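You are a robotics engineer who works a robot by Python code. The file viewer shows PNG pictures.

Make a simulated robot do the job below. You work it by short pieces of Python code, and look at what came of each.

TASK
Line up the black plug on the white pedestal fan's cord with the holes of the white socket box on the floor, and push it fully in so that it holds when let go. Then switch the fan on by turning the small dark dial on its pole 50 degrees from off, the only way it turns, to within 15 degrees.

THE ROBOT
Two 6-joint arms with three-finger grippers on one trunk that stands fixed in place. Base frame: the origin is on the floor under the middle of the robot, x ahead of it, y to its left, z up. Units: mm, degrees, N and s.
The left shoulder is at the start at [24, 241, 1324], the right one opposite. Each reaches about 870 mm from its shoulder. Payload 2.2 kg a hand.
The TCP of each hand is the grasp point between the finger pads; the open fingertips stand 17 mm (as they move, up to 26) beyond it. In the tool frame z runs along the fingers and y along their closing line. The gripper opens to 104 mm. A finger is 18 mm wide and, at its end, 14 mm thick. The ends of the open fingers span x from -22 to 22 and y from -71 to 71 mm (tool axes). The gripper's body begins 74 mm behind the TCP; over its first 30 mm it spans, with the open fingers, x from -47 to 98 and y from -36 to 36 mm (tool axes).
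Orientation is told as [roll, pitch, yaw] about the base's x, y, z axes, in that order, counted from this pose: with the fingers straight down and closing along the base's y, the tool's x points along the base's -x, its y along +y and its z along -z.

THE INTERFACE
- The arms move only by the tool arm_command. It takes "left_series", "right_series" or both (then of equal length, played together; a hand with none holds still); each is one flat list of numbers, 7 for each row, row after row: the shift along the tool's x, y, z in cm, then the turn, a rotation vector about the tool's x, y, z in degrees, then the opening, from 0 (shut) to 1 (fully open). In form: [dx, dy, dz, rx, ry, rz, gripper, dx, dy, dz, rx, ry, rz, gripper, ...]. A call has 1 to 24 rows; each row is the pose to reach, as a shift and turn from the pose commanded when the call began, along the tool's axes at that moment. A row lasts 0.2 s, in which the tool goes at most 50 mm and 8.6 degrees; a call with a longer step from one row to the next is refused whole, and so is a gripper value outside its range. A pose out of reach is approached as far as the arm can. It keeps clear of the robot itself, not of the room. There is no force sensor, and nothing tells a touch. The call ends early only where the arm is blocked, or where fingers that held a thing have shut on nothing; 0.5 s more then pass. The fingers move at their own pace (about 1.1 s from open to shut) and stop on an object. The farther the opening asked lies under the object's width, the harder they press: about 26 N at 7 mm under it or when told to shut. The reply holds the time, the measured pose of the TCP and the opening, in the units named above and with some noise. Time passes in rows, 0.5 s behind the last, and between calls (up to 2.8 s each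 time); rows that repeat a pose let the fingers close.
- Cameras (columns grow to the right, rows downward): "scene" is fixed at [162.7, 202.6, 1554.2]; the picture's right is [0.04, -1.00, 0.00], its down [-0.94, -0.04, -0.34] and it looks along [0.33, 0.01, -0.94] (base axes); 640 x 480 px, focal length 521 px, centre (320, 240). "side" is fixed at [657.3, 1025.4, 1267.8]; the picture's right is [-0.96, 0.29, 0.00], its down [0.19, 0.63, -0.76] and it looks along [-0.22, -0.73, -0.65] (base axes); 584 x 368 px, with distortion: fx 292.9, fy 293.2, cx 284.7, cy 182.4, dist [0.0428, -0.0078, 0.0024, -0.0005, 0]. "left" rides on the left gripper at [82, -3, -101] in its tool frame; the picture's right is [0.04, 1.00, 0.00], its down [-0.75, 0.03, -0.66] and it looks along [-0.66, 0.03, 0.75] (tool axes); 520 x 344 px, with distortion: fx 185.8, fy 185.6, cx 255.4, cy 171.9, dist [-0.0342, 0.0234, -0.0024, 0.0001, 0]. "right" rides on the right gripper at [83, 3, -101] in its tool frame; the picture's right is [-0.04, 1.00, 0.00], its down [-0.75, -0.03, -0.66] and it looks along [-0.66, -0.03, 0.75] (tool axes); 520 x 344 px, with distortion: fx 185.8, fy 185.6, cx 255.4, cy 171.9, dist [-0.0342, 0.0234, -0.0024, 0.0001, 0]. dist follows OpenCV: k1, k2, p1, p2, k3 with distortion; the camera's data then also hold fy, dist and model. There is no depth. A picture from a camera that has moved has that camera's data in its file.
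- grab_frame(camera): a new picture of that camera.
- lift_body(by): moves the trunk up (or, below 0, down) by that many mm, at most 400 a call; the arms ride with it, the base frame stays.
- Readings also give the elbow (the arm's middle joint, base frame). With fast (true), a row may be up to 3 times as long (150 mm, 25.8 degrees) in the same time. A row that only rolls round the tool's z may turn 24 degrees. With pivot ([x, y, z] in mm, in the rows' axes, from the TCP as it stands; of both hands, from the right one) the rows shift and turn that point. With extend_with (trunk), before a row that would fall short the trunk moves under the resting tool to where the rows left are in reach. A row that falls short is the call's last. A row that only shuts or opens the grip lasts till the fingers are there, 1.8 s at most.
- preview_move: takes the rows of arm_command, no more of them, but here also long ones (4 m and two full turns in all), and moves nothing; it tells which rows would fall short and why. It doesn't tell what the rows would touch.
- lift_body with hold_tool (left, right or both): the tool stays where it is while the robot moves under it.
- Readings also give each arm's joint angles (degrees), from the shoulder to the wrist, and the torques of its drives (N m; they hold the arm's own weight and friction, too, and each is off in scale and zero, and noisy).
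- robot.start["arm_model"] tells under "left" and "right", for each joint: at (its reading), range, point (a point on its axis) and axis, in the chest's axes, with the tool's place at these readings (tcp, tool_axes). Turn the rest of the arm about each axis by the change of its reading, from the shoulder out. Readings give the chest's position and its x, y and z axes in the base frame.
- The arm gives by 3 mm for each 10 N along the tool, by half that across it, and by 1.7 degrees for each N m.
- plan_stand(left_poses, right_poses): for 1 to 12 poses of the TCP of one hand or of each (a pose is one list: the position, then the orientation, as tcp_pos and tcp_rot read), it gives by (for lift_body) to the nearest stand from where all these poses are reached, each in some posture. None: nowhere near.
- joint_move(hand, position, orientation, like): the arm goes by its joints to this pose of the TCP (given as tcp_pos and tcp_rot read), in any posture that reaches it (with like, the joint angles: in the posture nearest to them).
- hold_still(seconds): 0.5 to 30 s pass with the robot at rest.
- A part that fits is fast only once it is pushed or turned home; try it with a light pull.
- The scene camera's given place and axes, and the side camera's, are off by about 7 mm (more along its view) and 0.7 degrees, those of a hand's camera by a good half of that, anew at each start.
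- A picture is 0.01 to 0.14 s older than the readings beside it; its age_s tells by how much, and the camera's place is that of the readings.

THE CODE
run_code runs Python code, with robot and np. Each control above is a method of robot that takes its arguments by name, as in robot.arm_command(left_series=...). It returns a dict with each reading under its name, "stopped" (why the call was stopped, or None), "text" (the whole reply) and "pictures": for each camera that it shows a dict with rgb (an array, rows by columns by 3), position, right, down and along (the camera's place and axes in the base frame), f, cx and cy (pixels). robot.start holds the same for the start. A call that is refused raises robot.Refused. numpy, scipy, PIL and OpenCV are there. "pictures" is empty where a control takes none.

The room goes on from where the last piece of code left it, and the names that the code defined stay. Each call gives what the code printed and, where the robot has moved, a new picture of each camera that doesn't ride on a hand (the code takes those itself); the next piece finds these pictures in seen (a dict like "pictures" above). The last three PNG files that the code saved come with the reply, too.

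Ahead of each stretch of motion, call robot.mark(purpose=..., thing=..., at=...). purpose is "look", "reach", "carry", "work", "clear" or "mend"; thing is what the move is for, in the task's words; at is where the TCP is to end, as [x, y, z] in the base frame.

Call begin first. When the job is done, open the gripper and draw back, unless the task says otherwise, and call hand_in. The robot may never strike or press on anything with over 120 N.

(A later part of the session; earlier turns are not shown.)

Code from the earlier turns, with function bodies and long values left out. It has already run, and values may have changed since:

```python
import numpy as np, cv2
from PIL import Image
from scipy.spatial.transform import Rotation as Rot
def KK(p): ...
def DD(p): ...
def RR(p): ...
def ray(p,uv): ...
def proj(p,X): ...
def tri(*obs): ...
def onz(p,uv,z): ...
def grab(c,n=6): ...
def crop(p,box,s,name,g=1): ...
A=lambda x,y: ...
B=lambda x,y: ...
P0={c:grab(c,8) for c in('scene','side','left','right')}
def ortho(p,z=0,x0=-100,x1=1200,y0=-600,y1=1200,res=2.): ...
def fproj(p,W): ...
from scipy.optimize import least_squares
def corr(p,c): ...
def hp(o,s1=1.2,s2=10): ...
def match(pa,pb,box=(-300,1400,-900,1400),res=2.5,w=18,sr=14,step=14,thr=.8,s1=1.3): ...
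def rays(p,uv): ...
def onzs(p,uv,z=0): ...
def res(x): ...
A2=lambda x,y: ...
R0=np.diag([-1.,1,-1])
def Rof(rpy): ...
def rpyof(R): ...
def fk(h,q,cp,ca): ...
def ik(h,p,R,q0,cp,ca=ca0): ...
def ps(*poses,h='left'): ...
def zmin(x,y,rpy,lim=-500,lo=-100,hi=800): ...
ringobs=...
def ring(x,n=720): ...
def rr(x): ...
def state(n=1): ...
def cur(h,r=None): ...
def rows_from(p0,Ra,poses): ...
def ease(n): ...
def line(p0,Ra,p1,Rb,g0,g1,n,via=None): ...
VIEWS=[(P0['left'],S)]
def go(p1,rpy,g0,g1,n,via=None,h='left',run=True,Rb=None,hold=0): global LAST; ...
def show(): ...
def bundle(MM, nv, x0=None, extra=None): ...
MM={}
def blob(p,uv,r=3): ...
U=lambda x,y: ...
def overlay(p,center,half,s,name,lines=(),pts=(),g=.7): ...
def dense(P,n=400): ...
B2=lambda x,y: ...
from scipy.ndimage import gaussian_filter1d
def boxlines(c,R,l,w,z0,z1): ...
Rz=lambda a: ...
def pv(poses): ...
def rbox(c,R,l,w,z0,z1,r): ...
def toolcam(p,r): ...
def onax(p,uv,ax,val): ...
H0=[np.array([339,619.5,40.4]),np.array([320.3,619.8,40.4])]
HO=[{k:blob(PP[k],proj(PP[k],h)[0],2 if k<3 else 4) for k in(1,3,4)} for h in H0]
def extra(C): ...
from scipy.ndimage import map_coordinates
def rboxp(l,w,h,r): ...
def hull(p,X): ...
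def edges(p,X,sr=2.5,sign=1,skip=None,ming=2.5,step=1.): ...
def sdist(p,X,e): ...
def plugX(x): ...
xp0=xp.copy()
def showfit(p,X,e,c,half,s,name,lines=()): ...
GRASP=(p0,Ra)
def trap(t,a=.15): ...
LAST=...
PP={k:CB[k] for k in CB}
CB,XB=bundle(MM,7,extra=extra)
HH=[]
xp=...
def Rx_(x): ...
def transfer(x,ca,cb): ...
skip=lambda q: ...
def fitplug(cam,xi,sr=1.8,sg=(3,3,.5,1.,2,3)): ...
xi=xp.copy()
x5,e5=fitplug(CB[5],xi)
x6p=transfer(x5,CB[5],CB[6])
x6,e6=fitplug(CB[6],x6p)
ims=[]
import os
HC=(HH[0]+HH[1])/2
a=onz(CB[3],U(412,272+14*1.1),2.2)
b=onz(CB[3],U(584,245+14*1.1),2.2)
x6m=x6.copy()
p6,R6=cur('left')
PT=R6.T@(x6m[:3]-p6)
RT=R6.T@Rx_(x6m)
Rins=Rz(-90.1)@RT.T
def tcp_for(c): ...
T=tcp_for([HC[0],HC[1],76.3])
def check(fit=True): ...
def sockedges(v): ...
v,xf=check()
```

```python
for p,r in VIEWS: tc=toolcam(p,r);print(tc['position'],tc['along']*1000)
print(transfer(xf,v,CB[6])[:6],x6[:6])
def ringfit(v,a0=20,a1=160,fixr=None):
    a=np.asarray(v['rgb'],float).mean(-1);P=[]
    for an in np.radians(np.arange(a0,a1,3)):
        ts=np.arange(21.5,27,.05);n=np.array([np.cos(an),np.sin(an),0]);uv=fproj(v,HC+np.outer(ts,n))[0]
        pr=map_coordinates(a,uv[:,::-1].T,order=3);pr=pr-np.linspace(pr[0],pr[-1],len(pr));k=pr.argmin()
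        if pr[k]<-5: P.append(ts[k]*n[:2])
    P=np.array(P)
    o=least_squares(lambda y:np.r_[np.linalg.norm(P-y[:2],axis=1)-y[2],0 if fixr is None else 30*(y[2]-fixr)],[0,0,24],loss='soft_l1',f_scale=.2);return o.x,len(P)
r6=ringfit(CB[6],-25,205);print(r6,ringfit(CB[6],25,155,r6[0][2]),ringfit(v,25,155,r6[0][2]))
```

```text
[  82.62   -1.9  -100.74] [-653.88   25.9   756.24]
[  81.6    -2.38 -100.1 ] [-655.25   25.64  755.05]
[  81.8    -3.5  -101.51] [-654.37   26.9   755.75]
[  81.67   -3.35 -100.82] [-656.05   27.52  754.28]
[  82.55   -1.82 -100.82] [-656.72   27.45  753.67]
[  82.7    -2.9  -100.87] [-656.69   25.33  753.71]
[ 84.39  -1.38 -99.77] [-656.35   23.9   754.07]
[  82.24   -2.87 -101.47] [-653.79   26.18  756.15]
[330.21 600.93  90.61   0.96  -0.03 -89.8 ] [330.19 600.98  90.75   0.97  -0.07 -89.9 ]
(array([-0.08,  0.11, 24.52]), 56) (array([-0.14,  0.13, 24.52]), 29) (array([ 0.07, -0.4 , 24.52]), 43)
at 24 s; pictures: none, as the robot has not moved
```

```python
tcs=[toolcam(p,r) for p,r in VIEWS]
CAMP=np.mean([t['position'] for t in tcs],0);u_,s_,vt_=np.linalg.svd(np.mean([RR(t) for t in tcs],0));CAMR=u_@vt_;print(CAMP)
def tcp_cam(p=None):
    p=p or robot.grab_frame(camera='left')['pictures']['left']
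    u,s,vt=np.linalg.svd(RR(p));R=(u@vt).T@CAMR;return p['position']-R@CAMP,R
def shift(ds,g=0.):
    global LAST
    p0,Ra=tcp_cam();LAST=robot.arm_command(left_series=rows_from(p0,Ra,[(p0+np.array(d,float),Ra,g) for d in ds]));show()
    p1,Rb=tcp_cam();print('tcp',p1,rpyof(Rb),'moved',p1-p0)
robot.mark(purpose='work',thing='black plug into the white socket box',at=[329,618,73])
print(tcp_cam()[0])
shift([[.3,0,-2],[.3,0,-4],[.3,0,-6],[.3,0,-8.5],[.3,0,-11]])
v,xf=check();print(ringfit(v,25,155,24.52))
```

```text
[  82.45   -2.51 -100.76]
[329.66 619.02  97.13]
None {'time': 25.7, 'left_tcp_pos': [329.5, 619.2, 87.2], 'left_tcp_rot': [-0.1, 9.9, -90.6], 'left_grip_width': 36.9, 'left_joint angles': [24.0, 35.0, 0.0, 43.3, 36.7, -44.9, -115.7], 'left_joint torques': [3.77, 13.77, -0.93, 1.99, -0.33, 0.18, -0.09], 'left_elbow': [149.8, 437.4, 517.9], "left joints allow a turn about the tool's z of": [50.0, -280.0], 'trunk travel left (down, up)': [0.0, 742.0], 'chest position': [122.8, 0.1, 808.6]}
["left joints allow a turn about the tool's z of: [50.0, -280.0]"]
tcp [331.04 619.46  86.87] [ -0.01   9.89 -90.59] moved [  1.38   0.45 -10.26]
by readings [331.05 621.6   66.07  -0.04  -0.2  -90.28] tip err [ 0.01  1.14 -6.26]
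fit [331.88 620.23  65.85   0.48  -0.59 -90.03] sd [0.07 0.14 0.25 0.81 1.72 0.42]
by picture tip err [ 1.13 -0.45 -6.48]
(array([ 0.85, -0.55, 24.52]), 40)
at 26 s; pictures: scene, side, a.png
```

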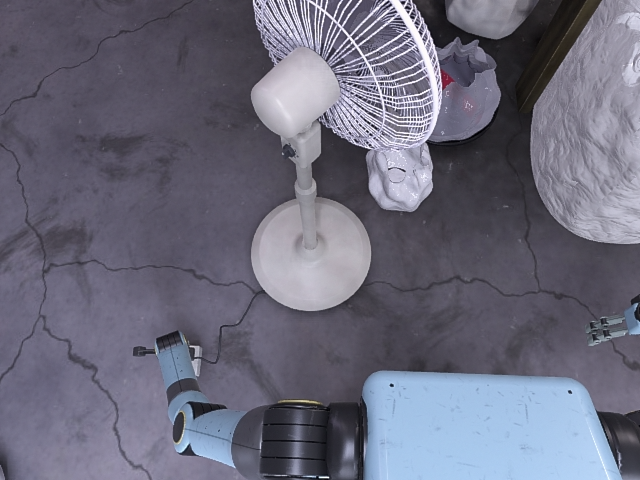

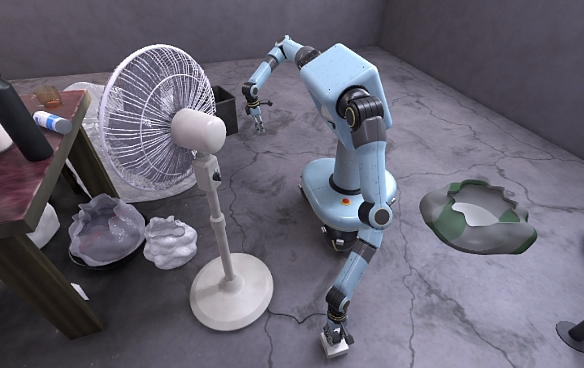

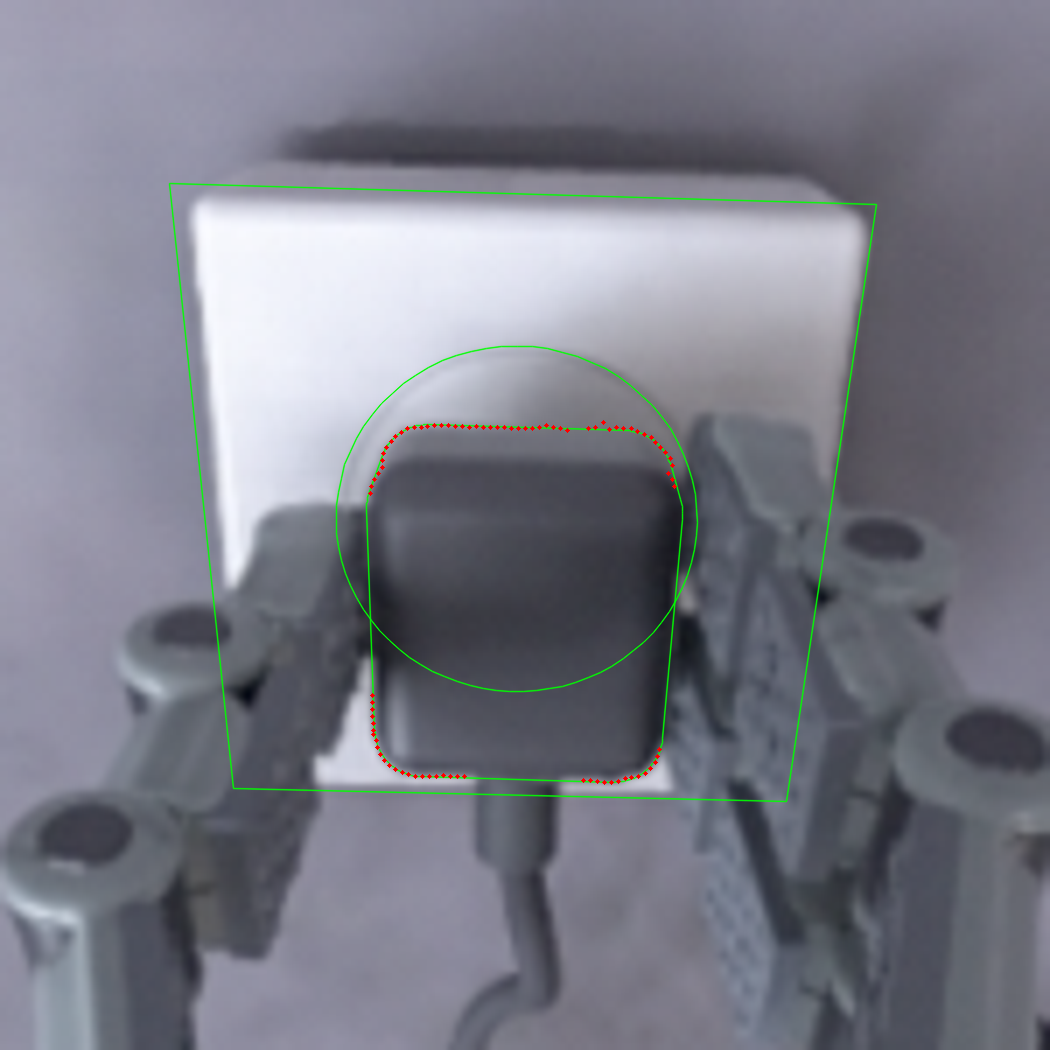

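```python
shift([[0,0,-d] for d in(3,6,9,12,15,17.5,20)])
v,xf=check();print(ringfit(v,25,155,24.52))
```

```text
None {'time': 27.4, 'left_tcp_pos': [330.3, 617.9, 73.2], 'left_tcp_rot': [0.1, 9.9, -90.5], 'left_grip_width': 36.9, 'left_joint angles': [28.7, 33.3, 0.0, 34.5, 37.4, -41.3, -120.6], 'left_joint torques': [0.7, 11.26, -0.82, -0.03, -0.76, 0.81, -0.08], 'left_elbow': [173.9, 432.6, 510.3], "left joints allow a turn about the tool's z of": [50.0, -290.0], 'trunk travel left (down, up)': [0.0, 742.0], 'chest position': [122.9, -2.6, 808.5]}
["left joints allow a turn about the tool's z of: [50.0, -290.0]"]
tcp [329.93 620.63  73.85] [  0.09   9.82 -90.48] moved [ -1.11   1.17 -13.02]
by readings [331.92 620.3   52.08   0.16  -0.2  -90.21] tip err [  0.99  -0.16 -20.25]
fit [330.72 621.35  53.05   0.69  -0.91 -89.4 ] sd [0.1  0.21 0.35 1.01 1.88 0.6 ]
by picture tip err [  0.09   0.5  -19.27]
(array([-0.08,  0.31, 24.52]), 38)
at 27 s; pictures: scene, side, a.png
```

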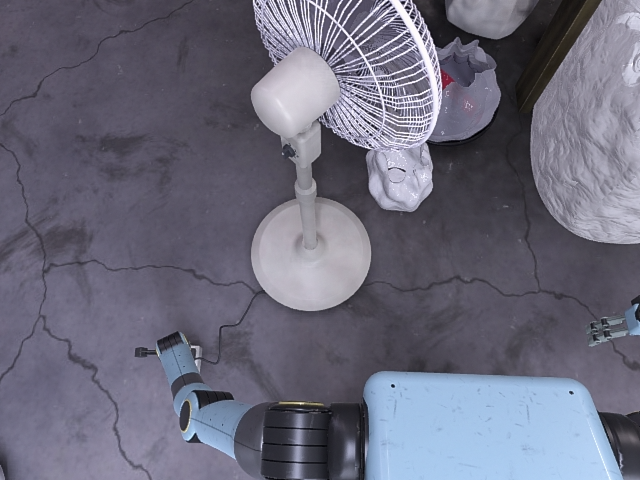

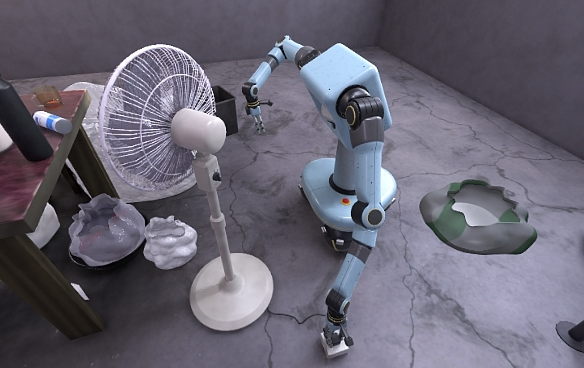

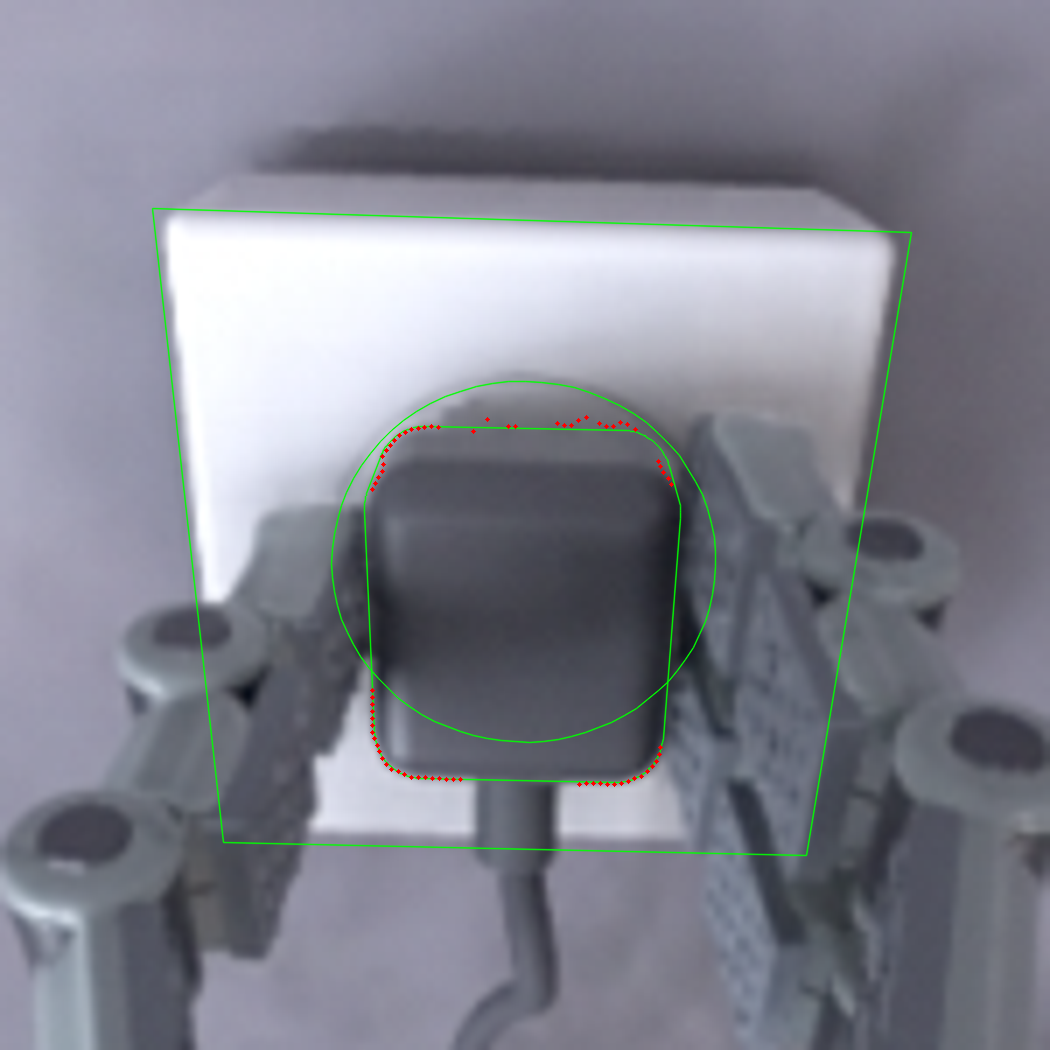

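```python
vin=v
shift([[0,0,d] for d in(3.5,7,9,10)])
v,xf=check()
def width(v):
    a=np.asarray(v['rgb'],float).mean(-1);w=[]
    for row in range(97,116):
        xs=np.arange(195,320,.02);g=np.gradient(gaussian_filter1d(map_coordinates(a,[np.full_like(xs,row),xs],order=3),25));w.append(xs[g.argmin()]-xs[g.argmax()])
    return np.mean(w)
print([round(width(p),2) for p,r in VIEWS[-4:]])
```

```text
None {'time': 28.5, 'left_tcp_pos': [330.2, 617.6, 73.2], 'left_tcp_rot': [0.2, 10.2, -90.4], 'left_grip_width': 36.9, 'left_joint angles': [27.1, 33.6, 0.0, 37.3, 36.4, -41.8, -118.4], 'left_joint torques': [3.72, 15.6, -0.61, 2.57, -0.22, -0.71, -0.2], 'left_elbow': [165.9, 430.3, 510.6], "left joints allow a turn about the tool's z of": [50.0, -290.0], 'trunk travel left (down, up)': [0.0, 742.0], 'chest position': [123.7, 1.6, 806.6]}
["left joints allow a turn about the tool's z of: [50.0, -290.0]"]
tcp [329.86 618.93  72.27] [  0.23  10.17 -90.41] moved [-0.07 -1.7  -1.58]
by readings [331.85 620.11  52.09   0.26   0.1  -90.13] tip err [  0.98  -0.18 -20.24]
fit [331.55 622.07  55.33  -0.2    0.6  -92.22] sd [0.09 0.2  0.41 0.83 1.94 0.46]
by picture tip err [  0.44   2.05 -17.  ]
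[np.float64(87.92), np.float64(92.83), np.float64(100.91), np.float64(100.79)]
at 28 s; pictures: scene, side, a.png
```

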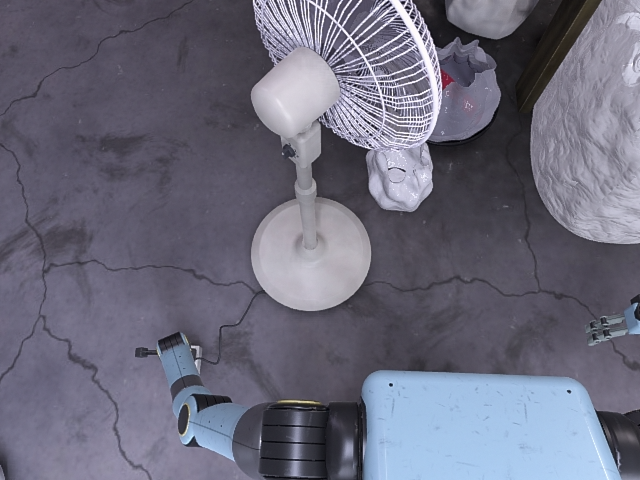

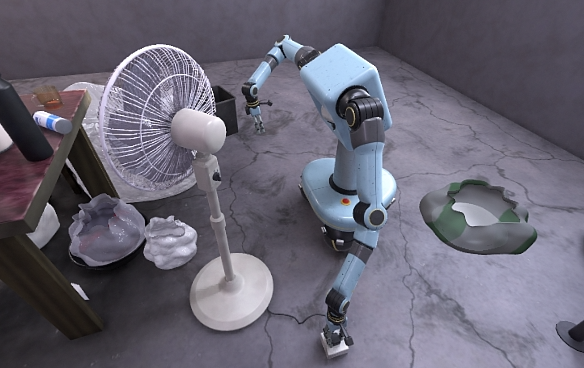

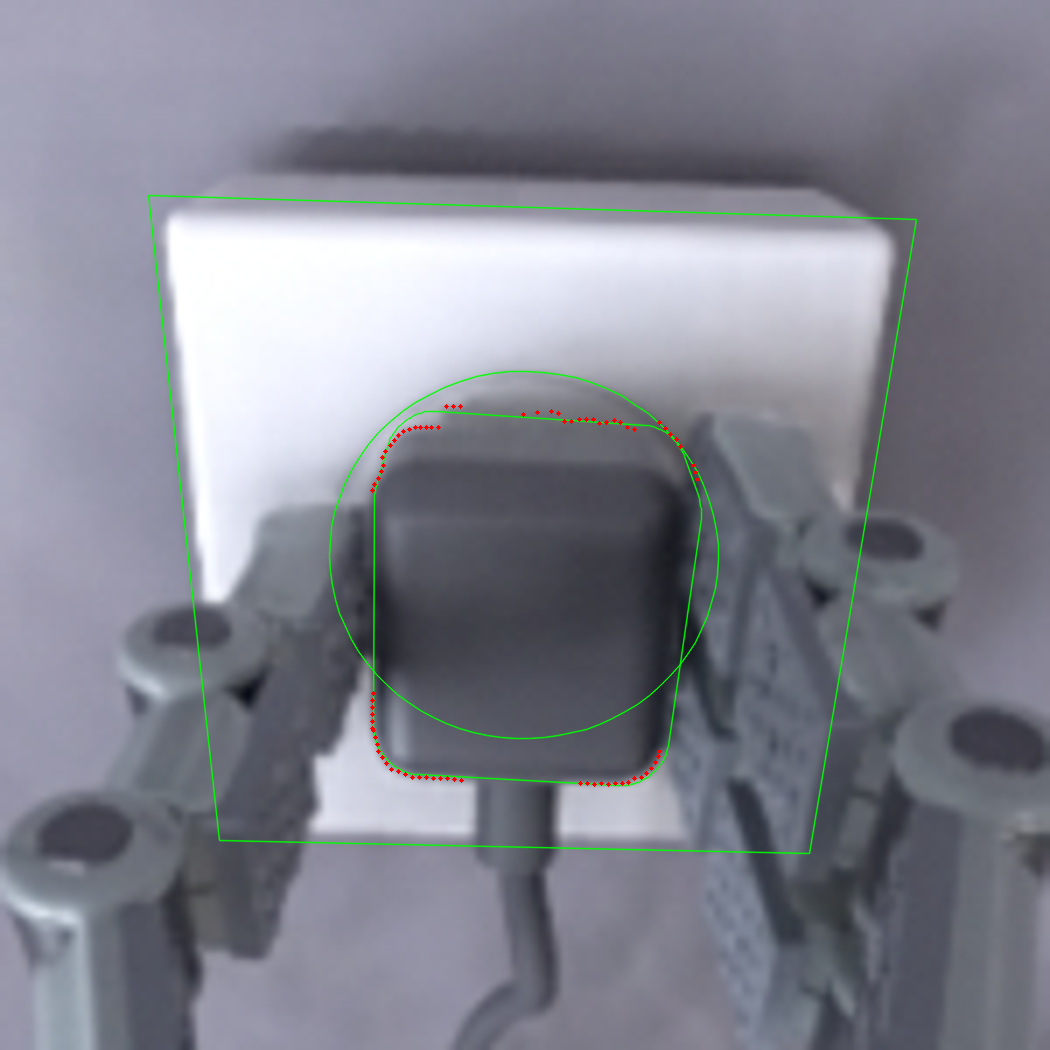

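```python
sc=CB['scene'];sd=corr(P0['side'],XB[6:12]);l0=CB[0]
D0,e=tri((sc,(250+305/8-.5,100+410/8-.5)),(sd,(170+420/9-.5,130+420/9-.5)),(l0,(170+420/12-.5,190+397/12-.5)));print(D0,e)
print('white mark',tri((sc,(250+264/8-.5,100+431/8-.5)),(l0,(170+449/12-.5,190+400/12-.5))))
o1=overlay(sc,D0,18,26,'a.png',g=.6);o2=overlay(sd,D0,16,28,'b.png',g=.6);o3=overlay(l0,D0,16,28,'c.png',g=.8);print(o1,o2,o3)
ringobs=[(sd,ringobs[0][1]),(sc,ringobs[1][1])]
o=least_squares(rr,[760,160,830,220,.7],x_scale=[10,10,10,10,.05]);print(o.x,np.degrees(o.x[4]));RING=ring(o.x)
print('motor back',tri((sc,(540/2,222/2)),(sd,(520/2.4,325/2.4))))
print('pole',tri((sc,(612/2,378/2)),(sd,(521/2.4,525/2.4))),tri((sc,(621/2,490/2)),(sd,(552/2.4,668/2.4))))
```

```text
[654.53 291.8  688.23] [1.0, 1.6, 0.8]
white mark (array([646.21, 300.25, 694.75]), [0.6, 0.6])
[269 133] [200 160] [189 206]
[757.57 195.8  838.83 201.53   0.84] 48.14110503586364
motor back (array([635.38, 308.75, 841.61]), [5.0, 5.0])
pole (array([678.31, 265.52, 472.66]), [0.6, 0.6]) (array([677.5 , 266.86,  82.21]), [1.4, 1.4])
at 28 s; pictures: a.png, b.png, c.png
```

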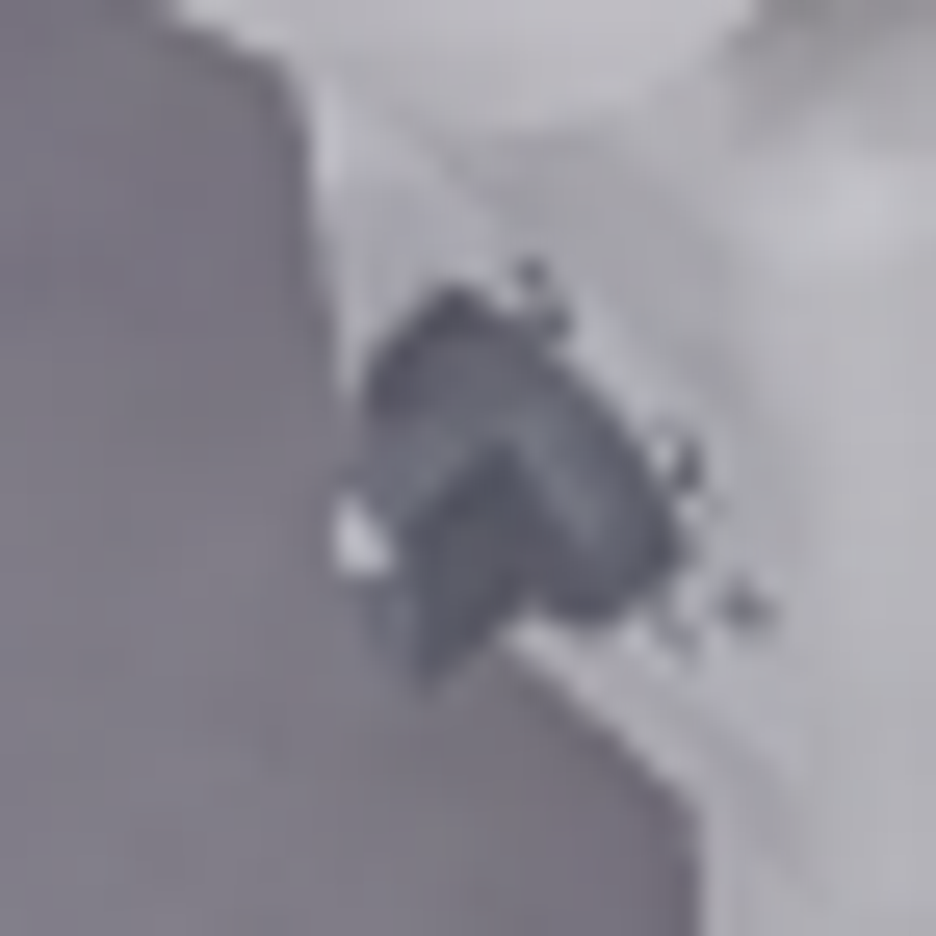

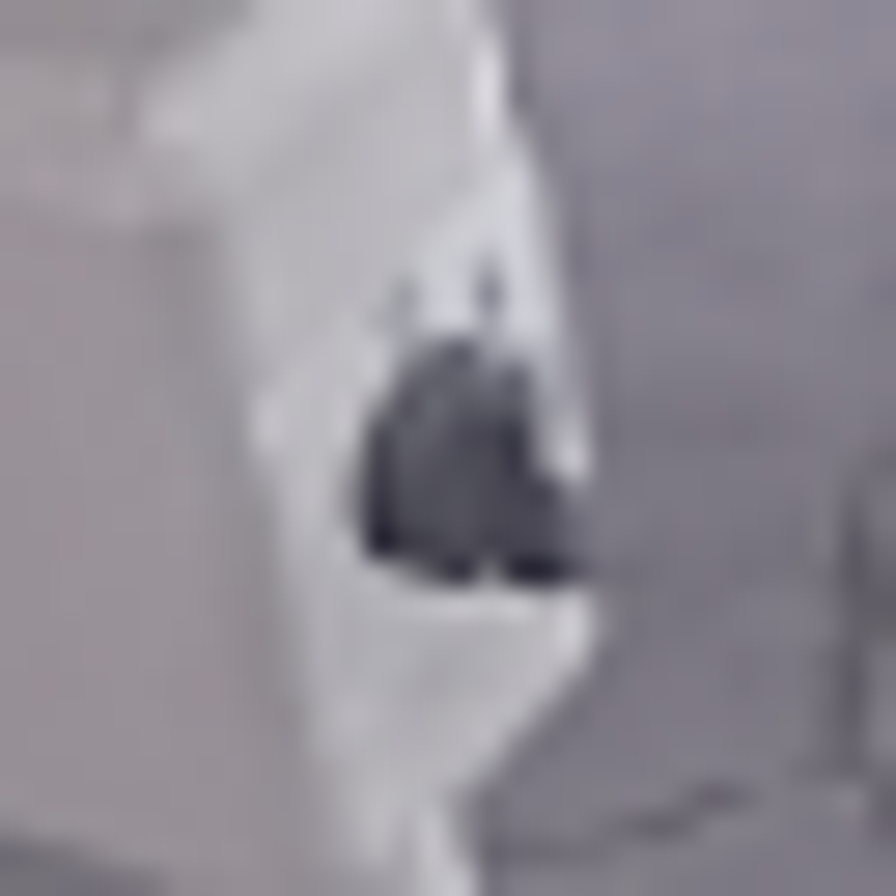

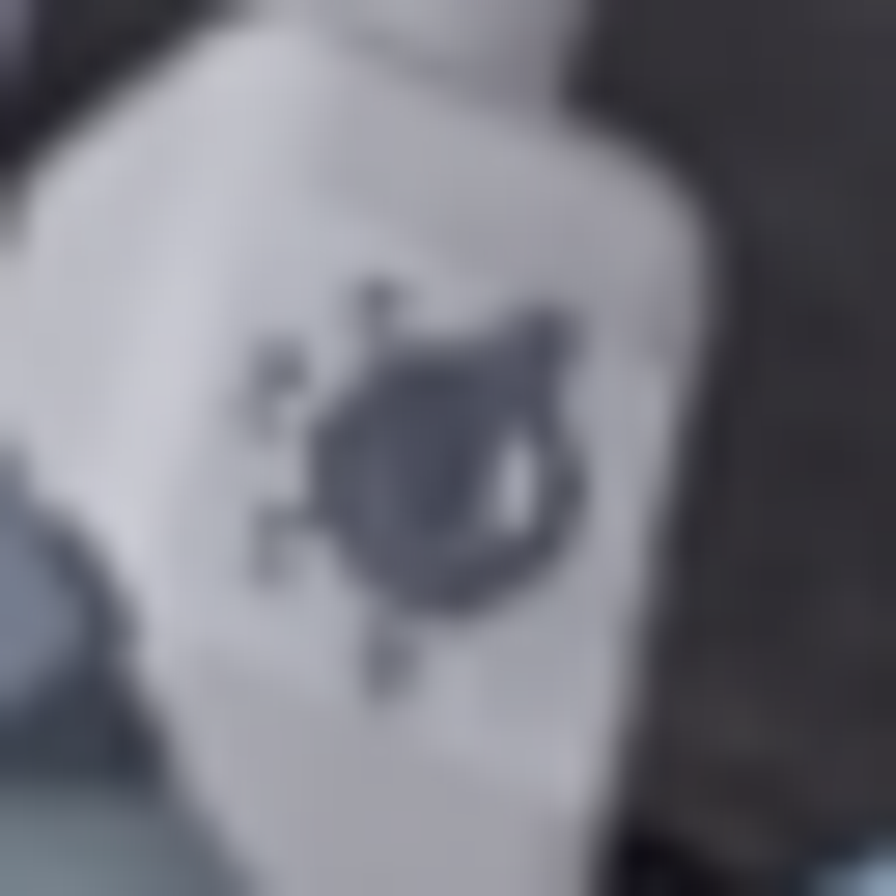

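```python
AZ=136.;nrm=np.array([np.cos(np.radians(AZ)),np.sin(np.radians(AZ)),0]);BT=np.array([646,300,688.])
Rd=Rof([0,-90,AZ-180]);print(Rd)
PRE=BT+nrm*75
def simpath(L,q):
    cp=np.array(LAST['chest position']);ca=LAST['chest axes']
    for i,(p,R,g) in enumerate(L):
        q,e=ik('left',p,R,q,cp,ca)
        if i%2==1 or e>1: print(i,p,q,round(e,1),'elbow',fk('left',q,cp,ca)[2][3].round())
    return q
p0,Ra=cur('left')
up=p0+[4,-10,75]
L2=line(up,Ra,PRE,Rd,.55,.3,22,via=[400,520,480])
q=simpath(L2,LAST['left_joint angles'])
q=simpath(line(PRE,Rd,BT+nrm*15,Rd,.3,.3,2)+line(BT+nrm*15,Rd,BT+nrm*15,Rd@Rz(55),0,0,2),q)
robot.mark(purpose='clear',thing='black plug',at=[float(t) for t in up.round()])
L=[(p0-[0,0,2.5],Ra,0.),(p0-[0,0,2.5],Ra,.52)]+line(p0-[0,0,2.5],Ra,up,Ra,.52,.52,5,via=p0+[0,-3,40])
LAST=robot.arm_command(left_series=rows_from(p0,Ra,L));show()
VIEWS.append((grab('left',1),LAST));v=corr(VIEWS[-1][0],XB[12:18])
xin=np.r_[HC+[0,0,12],0,0,-90,xp[6:]]
showfit(v,plugX(xin),[],HC,60,8,'a.png')
```

```text
[[-0.    0.69  0.72]
 [ 0.    0.72 -0.69]
 [-1.   -0.   -0.  ]]
1 [342.13 597.33 185.69] [  5.93  48.64   0.    75.99  48.96 -55.75 -97.72] 0.0 elbow [ 83. 500. 576.]
3 [354.18 582.59 235.21] [ -1.48  59.14   0.    84.03  65.78 -52.39 -93.52] 0.0 elbow [ 80. 537. 629.]
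5 [370.7  563.55 292.85] [-15.38  77.32   0.    90.77  93.56 -38.15 -93.52] 0.0 elbow [111. 577. 722.]
6 [380.69 552.53 323.55] [ -25.62   90.      0.     91.08  121.74  -28.28 -106.71] 10.4 elbow [159. 586. 773.]
7 [391.82 540.56 354.92] [ -22.33   90.      0.     89.41  131.79  -33.33 -112.98] 26.4 elbow [160. 586. 774.]
8 [404.06 527.74 386.54] [ -18.99   90.      0.     87.88  139.82  -38.64 -116.81] 39.6 elbow [162. 586. 775.]
9 [417.34 514.16 418.03] [ -15.7    90.      0.     86.77  146.32  -43.54 -118.67] 50.0 elbow [163. 586. 776.]
10 [431.56 499.92 449.05] [ -12.52   90.      0.     86.29  151.83  -47.49 -119.12] 57.7 elbow [164. 586. 777.]
11 [446.59 485.17 479.27] [  -9.48   90.      0.     86.55  156.76  -50.18 -118.66] 62.9 elbow [165. 586. 778.]
12 [462.28 470.06 508.41] [  -6.65   90.      0.     87.54  161.42  -51.49 -117.75] 66.0 elbow [166. 586. 780.]
13 [478.42 454.76 536.2 ] [  -2.94   89.2     0.     89.3   164.    -51.64 -115.16] 66.9 elbow [165. 586. 777.]
14 [494.8  439.46 562.43] [   1.89   87.3     0.     91.64  164.    -50.72 -110.62] 66.1 elbow [161. 585. 769.]
15 [511.15 424.38 586.88] [   6.26   85.32    0.     94.33  164.    -48.57 -106.35] 63.8 elbow [159. 584. 760.]
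16 [527.21 409.75 609.4 ] [  10.09   83.31    0.     97.24  164.    -45.42 -102.52] 60.1 elbow [158. 583. 750.]
17 [542.68 395.81 629.82] [ 13.35  81.28   0.   100.24 164.   -41.57 -99.23] 55.0 elbow [157. 582. 739.]
18 [557.23 382.81 648.  ] [ 16.05  79.28   0.   103.18 164.   -37.39 -96.54] 48.7 elbow [157. 580. 728.]
19 [570.53 371.01 663.84] [ 18.24  77.37   0.   105.87 164.   -33.27 -94.42] 41.7 elbow [158. 577. 718.]
20 [582.25 360.69 677.21] [ 19.98  75.59   0.   108.19 164.   -29.55 -92.84] 34.5 elbow [159. 575. 708.]
21 [592.05 352.1  688.  ] [ 21.33  74.04   0.   110.04 164.   -26.48 -91.73] 27.7 elbow [160. 572. 700.]
0 [613.63 331.26 688.  ] [ 20.84  74.16   0.   113.42 164.   -21.61 -91.61] 1.7 elbow [159. 573. 700.]
1 [635.21 310.42 688.  ] [ 31.49  59.24   0.   112.38 123.55 -27.94 -58.24] 0.0 elbow [181. 537. 624.]
3 [635.21 310.42 688.  ] [  31.49   59.24    0.    112.38  123.55  -27.94 -113.23] 0.0 elbow [181. 537. 624.]
None {'time': 30.7, 'left_tcp_pos': [335.0, 609.5, 151.7], 'left_tcp_rot': [-0.2, 10.0, -90.6], 'left_grip_width': 53.9, 'left_joint angles': [11.6, 42.3, 0.0, 67.5, 38.0, -55.3, -101.8], 'left_joint torques': [2.46, 14.43, -0.46, 4.2, -0.11, 0.0, 0.11], 'left_elbow': [99.1, 471.5, 546.7], "left joints allow a turn about the tool's z of": [70.0, -270.0], 'trunk travel left (down, up)': [0.0, 742.0], 'chest position': [123.6, -0.1, 808.0]}
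["left joints allow a turn about the tool's z of: [70.0, -270.0]"]
at 31 s; pictures: scene, side, a.png
```

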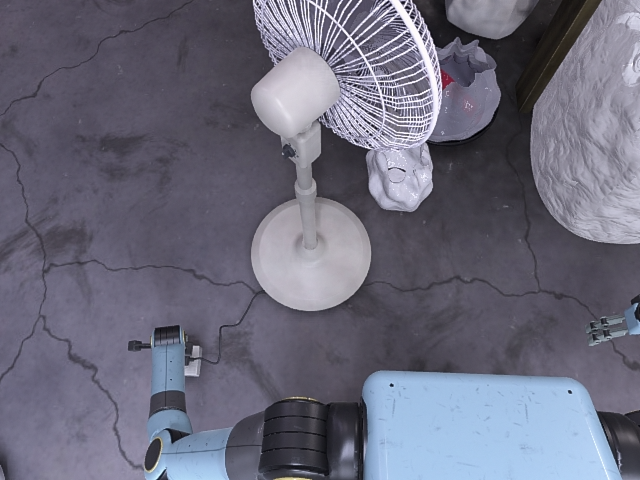

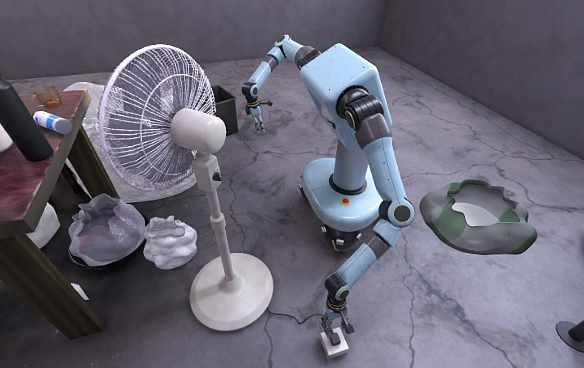

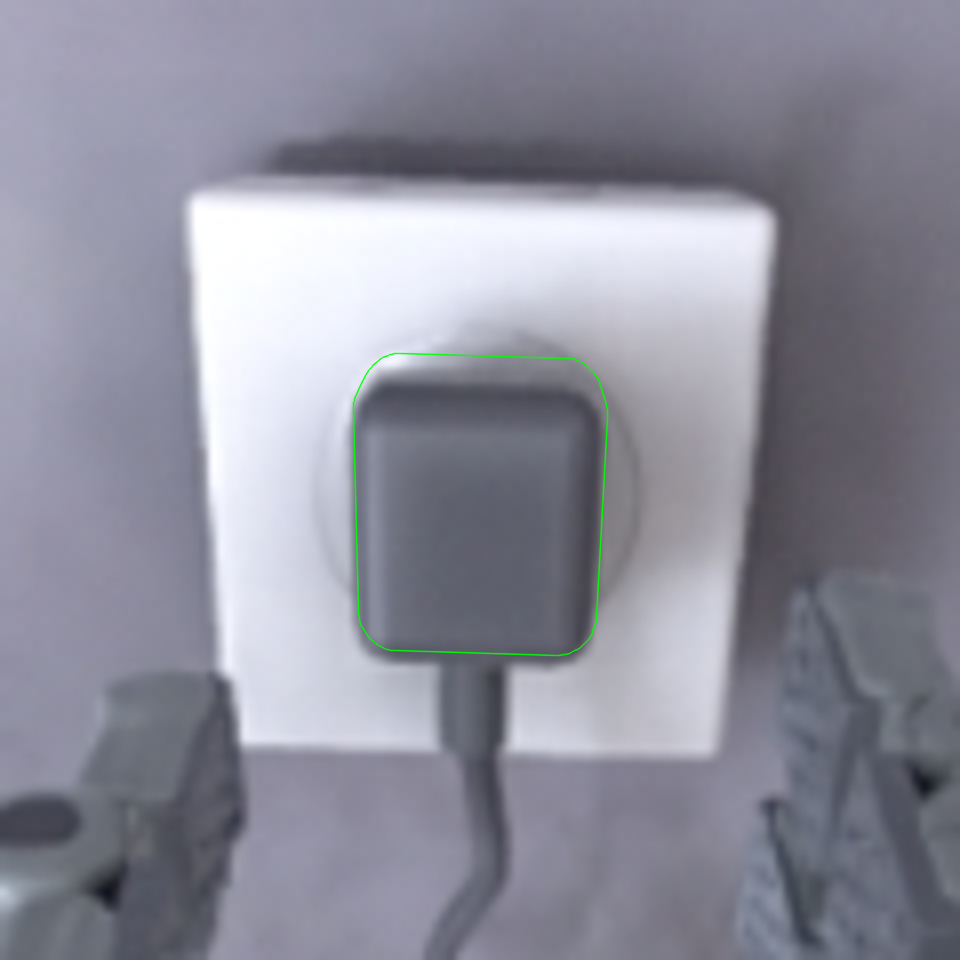

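```python
def chest(by):
    th=np.radians(max(28.2-.087*by,.9));return np.array([260*np.sin(th),0,809+by]),[[np.cos(th),0,-np.sin(th)],[0,1,0],[np.sin(th),0,np.cos(th)]]
p0,Ra=cur('left')
for by in(150,200,250):
    cp,ca=chest(by);q=LAST['left_joint angles'];print('by',by)
    L=[(p0+[0,0,by],Ra,0)]+line(p0+[0,0,by],Ra,PRE,Rd,.55,.3,8,via=[460,520,580])+line(PRE,Rd,BT+nrm*15,Rd,.3,.3,1)+line(BT+nrm*15,Rd,BT+nrm*15,Rd@Rz(55),0,0,1)
    for p,R,g in L:
        q,e=ik('left',p,R,q,cp,ca);print('  ',p,q,round(e,1))
print(ps(list(PRE)+[0,-90,-44],list(BT+nrm*15)+[0,-90,-44]))
print(ringfit(v,-30,210,24.52))
```

```text
by 150
   [335.  609.5 301.7] [  10.64   38.11    0.     57.86   33.67  -57.87 -107.01] 0.0
   [356.05 593.91 347.24] [   7.38   44.02    0.     66.7    47.55  -62.66 -104.37] 0.0
   [386.07 569.91 407.73] [   4.83   51.69    0.     73.98   66.5   -64.83 -100.67] 0.0
   [422.27 538.25 473.77] [  3.48  58.69   0.    78.49  87.41 -63.6  -97.77] 0.0
   [461.76 500.4  537.42] [  3.76  62.52   0.    81.35 106.49 -60.64 -96.  ] 0.0
   [501.59 458.82 592.98] [  5.98  61.78   0.    83.95 120.44 -56.91 -94.02] 0.0
   [538.7  417.07 637.1 ] [  9.61  56.91   0.    86.58 128.29 -52.39 -91.51] 0.0
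   [569.92 379.75 668.66] [ 13.41  49.85   0.    88.57 131.53 -47.8  -89.51] 0.0
   [592.05 352.1  688.  ] [ 16.33  43.37   0.    89.48 132.52 -44.36 -88.8 ] 0.0
   [635.21 310.42 688.  ] [ 24.97  33.31   0.    86.14 116.7  -46.5  -80.87] 0.0
   [635.21 310.42 688.  ] [  24.97   33.31    0.     86.14  116.7   -46.49 -135.86] 0.0
by 200
   [335.  609.5 351.7] [  10.7    36.71    0.     53.79   31.95  -58.17 -108.79] 0.0
   [356.05 593.91 389.2 ] [   8.61   41.2     0.     60.92   44.73  -63.04 -107.4 ] 0.0
   [386.07 569.91 439.48] [   7.52   46.57    0.     66.62   61.65  -66.59 -104.96] 0.0
   [422.27 538.25 495.17] [   7.75   50.86    0.     69.93   79.8   -67.82 -102.22] 0.0
   [461.76 500.4  549.92] [  9.    52.52   0.    71.89  96.41 -66.94 -99.42] 0.0
   [501.59 458.82 598.95] [ 10.82  51.02   0.    73.73 109.71 -63.98 -96.65] 0.0
   [538.7  417.07 639.16] [ 13.    46.79   0.    75.66 119.1  -59.48 -94.62] 0.0
   [569.92 379.75 669.01] [ 15.32  41.06   0.    77.04 125.06 -54.82 -94.02] 0.0
   [592.05 352.1  688.  ] [ 17.29  35.85   0.    77.5  128.59 -51.39 -94.66] 0.0
   [635.21 310.42 688.  ] [ 24.8   27.95   0.    73.43 117.61 -51.68 -90.89] 0.0
   [635.21 310.42 688.  ] [  24.8    27.95    0.     73.43  117.6   -51.68 -145.88] 0.0
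by 250
   [335.  609.5 401.7] [  11.09   35.3     0.     48.99   30.11  -58.01 -110.69] 0.0
   [356.05 593.91 431.15] [  10.11   38.57    0.     54.16   41.95  -62.61 -110.58] 0.0
   [386.07 569.91 471.23] [  10.24   42.2     0.     57.93   57.34  -66.77 -109.65] 0.0
   [422.27 538.25 516.58] [  11.51   44.69    0.     59.57   73.77  -69.44 -108.02] 0.0
   [461.76 500.4  562.42] [  13.29   45.07    0.     60.11   89.28  -70.16 -105.75] 0.0
   [501.59 458.82 604.93] [  14.96   43.12    0.     60.76  102.7   -68.55 -103.33] 0.0
   [538.7  417.07 641.22] [  16.5    39.2     0.     61.7   113.42  -65.11 -101.79] 0.0
   [569.92 379.75 669.36] [  18.09   34.3     0.     62.31  121.34  -61.24 -101.81] 0.0
   [592.05 352.1  688.  ] [  19.58   29.96    0.     62.24  126.61  -58.38 -102.99] 0.0
   [635.21 310.42 688.  ] [  26.75   23.57    0.     56.77  119.13  -57.49 -102.35] 0.0
   [635.21 310.42 688.  ] [  26.75   23.57    0.     56.77  119.13  -57.48 -157.34] 0.0
100.0
(array([-0.62, -1.86, 24.52]), 51)
at 31 s; pictures: scene, side
```

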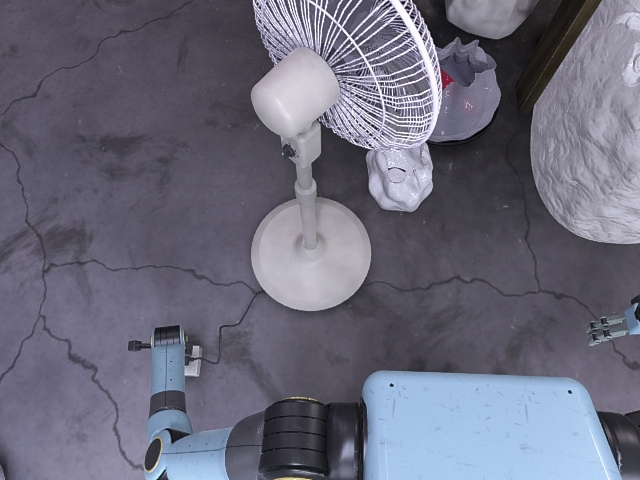

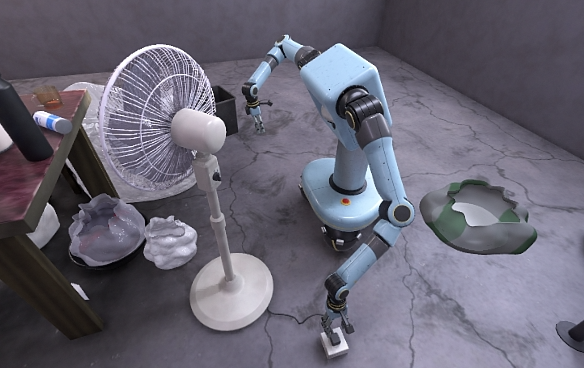

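```python
robot.mark(purpose='reach',thing='small dark dial on the pole',at=[635,310,688])
LAST=robot.lift_body(by=190);show()
VIEWS.append((grab('left',1),LAST))
go(PRE,None,.52,.42,18,via=[460,520,590],Rb=Rd)
VIEWS.append((grab('left',1),LAST));v=corr(VIEWS[-1][0],XB[12:18]);VD=[v]
crop(v,(0,0,520,344),2.5,'a.png',.8)
oD=overlay(v,BT-nrm*12,40,12,'b.png',pts=[BT]);print(oD)
showfit(corr(seen['side'],XB[6:12]),plugX(xin),[],HC,22,20,'c.png')
```

```text
None {'time': 33.6, 'left_tcp_pos': [334.5, 609.7, 340.5], 'left_tcp_rot': [-0.1, 10.0, -90.6], 'left_grip_width': 53.9, 'left_joint angles': [10.1, 37.6, 0.0, 56.5, 33.0, -58.2, -107.6], 'left_joint torques': [5.51, 14.41, -0.68, 4.39, -0.12, 0.09, 0.04], 'left_elbow': [97.4, 450.2, 720.4], 'trunk travel left (down, up)': [-190.0, 552.0], 'chest position': [58.6, 0.4, 997.0]}
every row is in reach
None {'time': 37.8, 'left_tcp_pos': [592.1, 352.7, 687.7], 'left_tcp_rot': [-18.1, -89.7, -26.0], 'left_grip_width': 44.5, 'left_joint angles': [17.3, 38.0, 0.0, 81.3, 129.7, -49.5, -92.9], 'left_joint torques': [11.08, 10.82, -0.66, 6.98, 1.54, -0.13, 0.02], 'left_elbow': [134.6, 455.4, 726.2], "left joints allow a turn about the tool's z of": [80.0, -260.0], 'trunk travel left (down, up)': [-190.0, 552.0], 'chest position': [58.6, 0.5, 997.1]}
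["left joints allow a turn about the tool's z of: [80.0, -260.0]"]
[213  71]
at 38 s; pictures: scene, side, a.png, b.png, c.png
```

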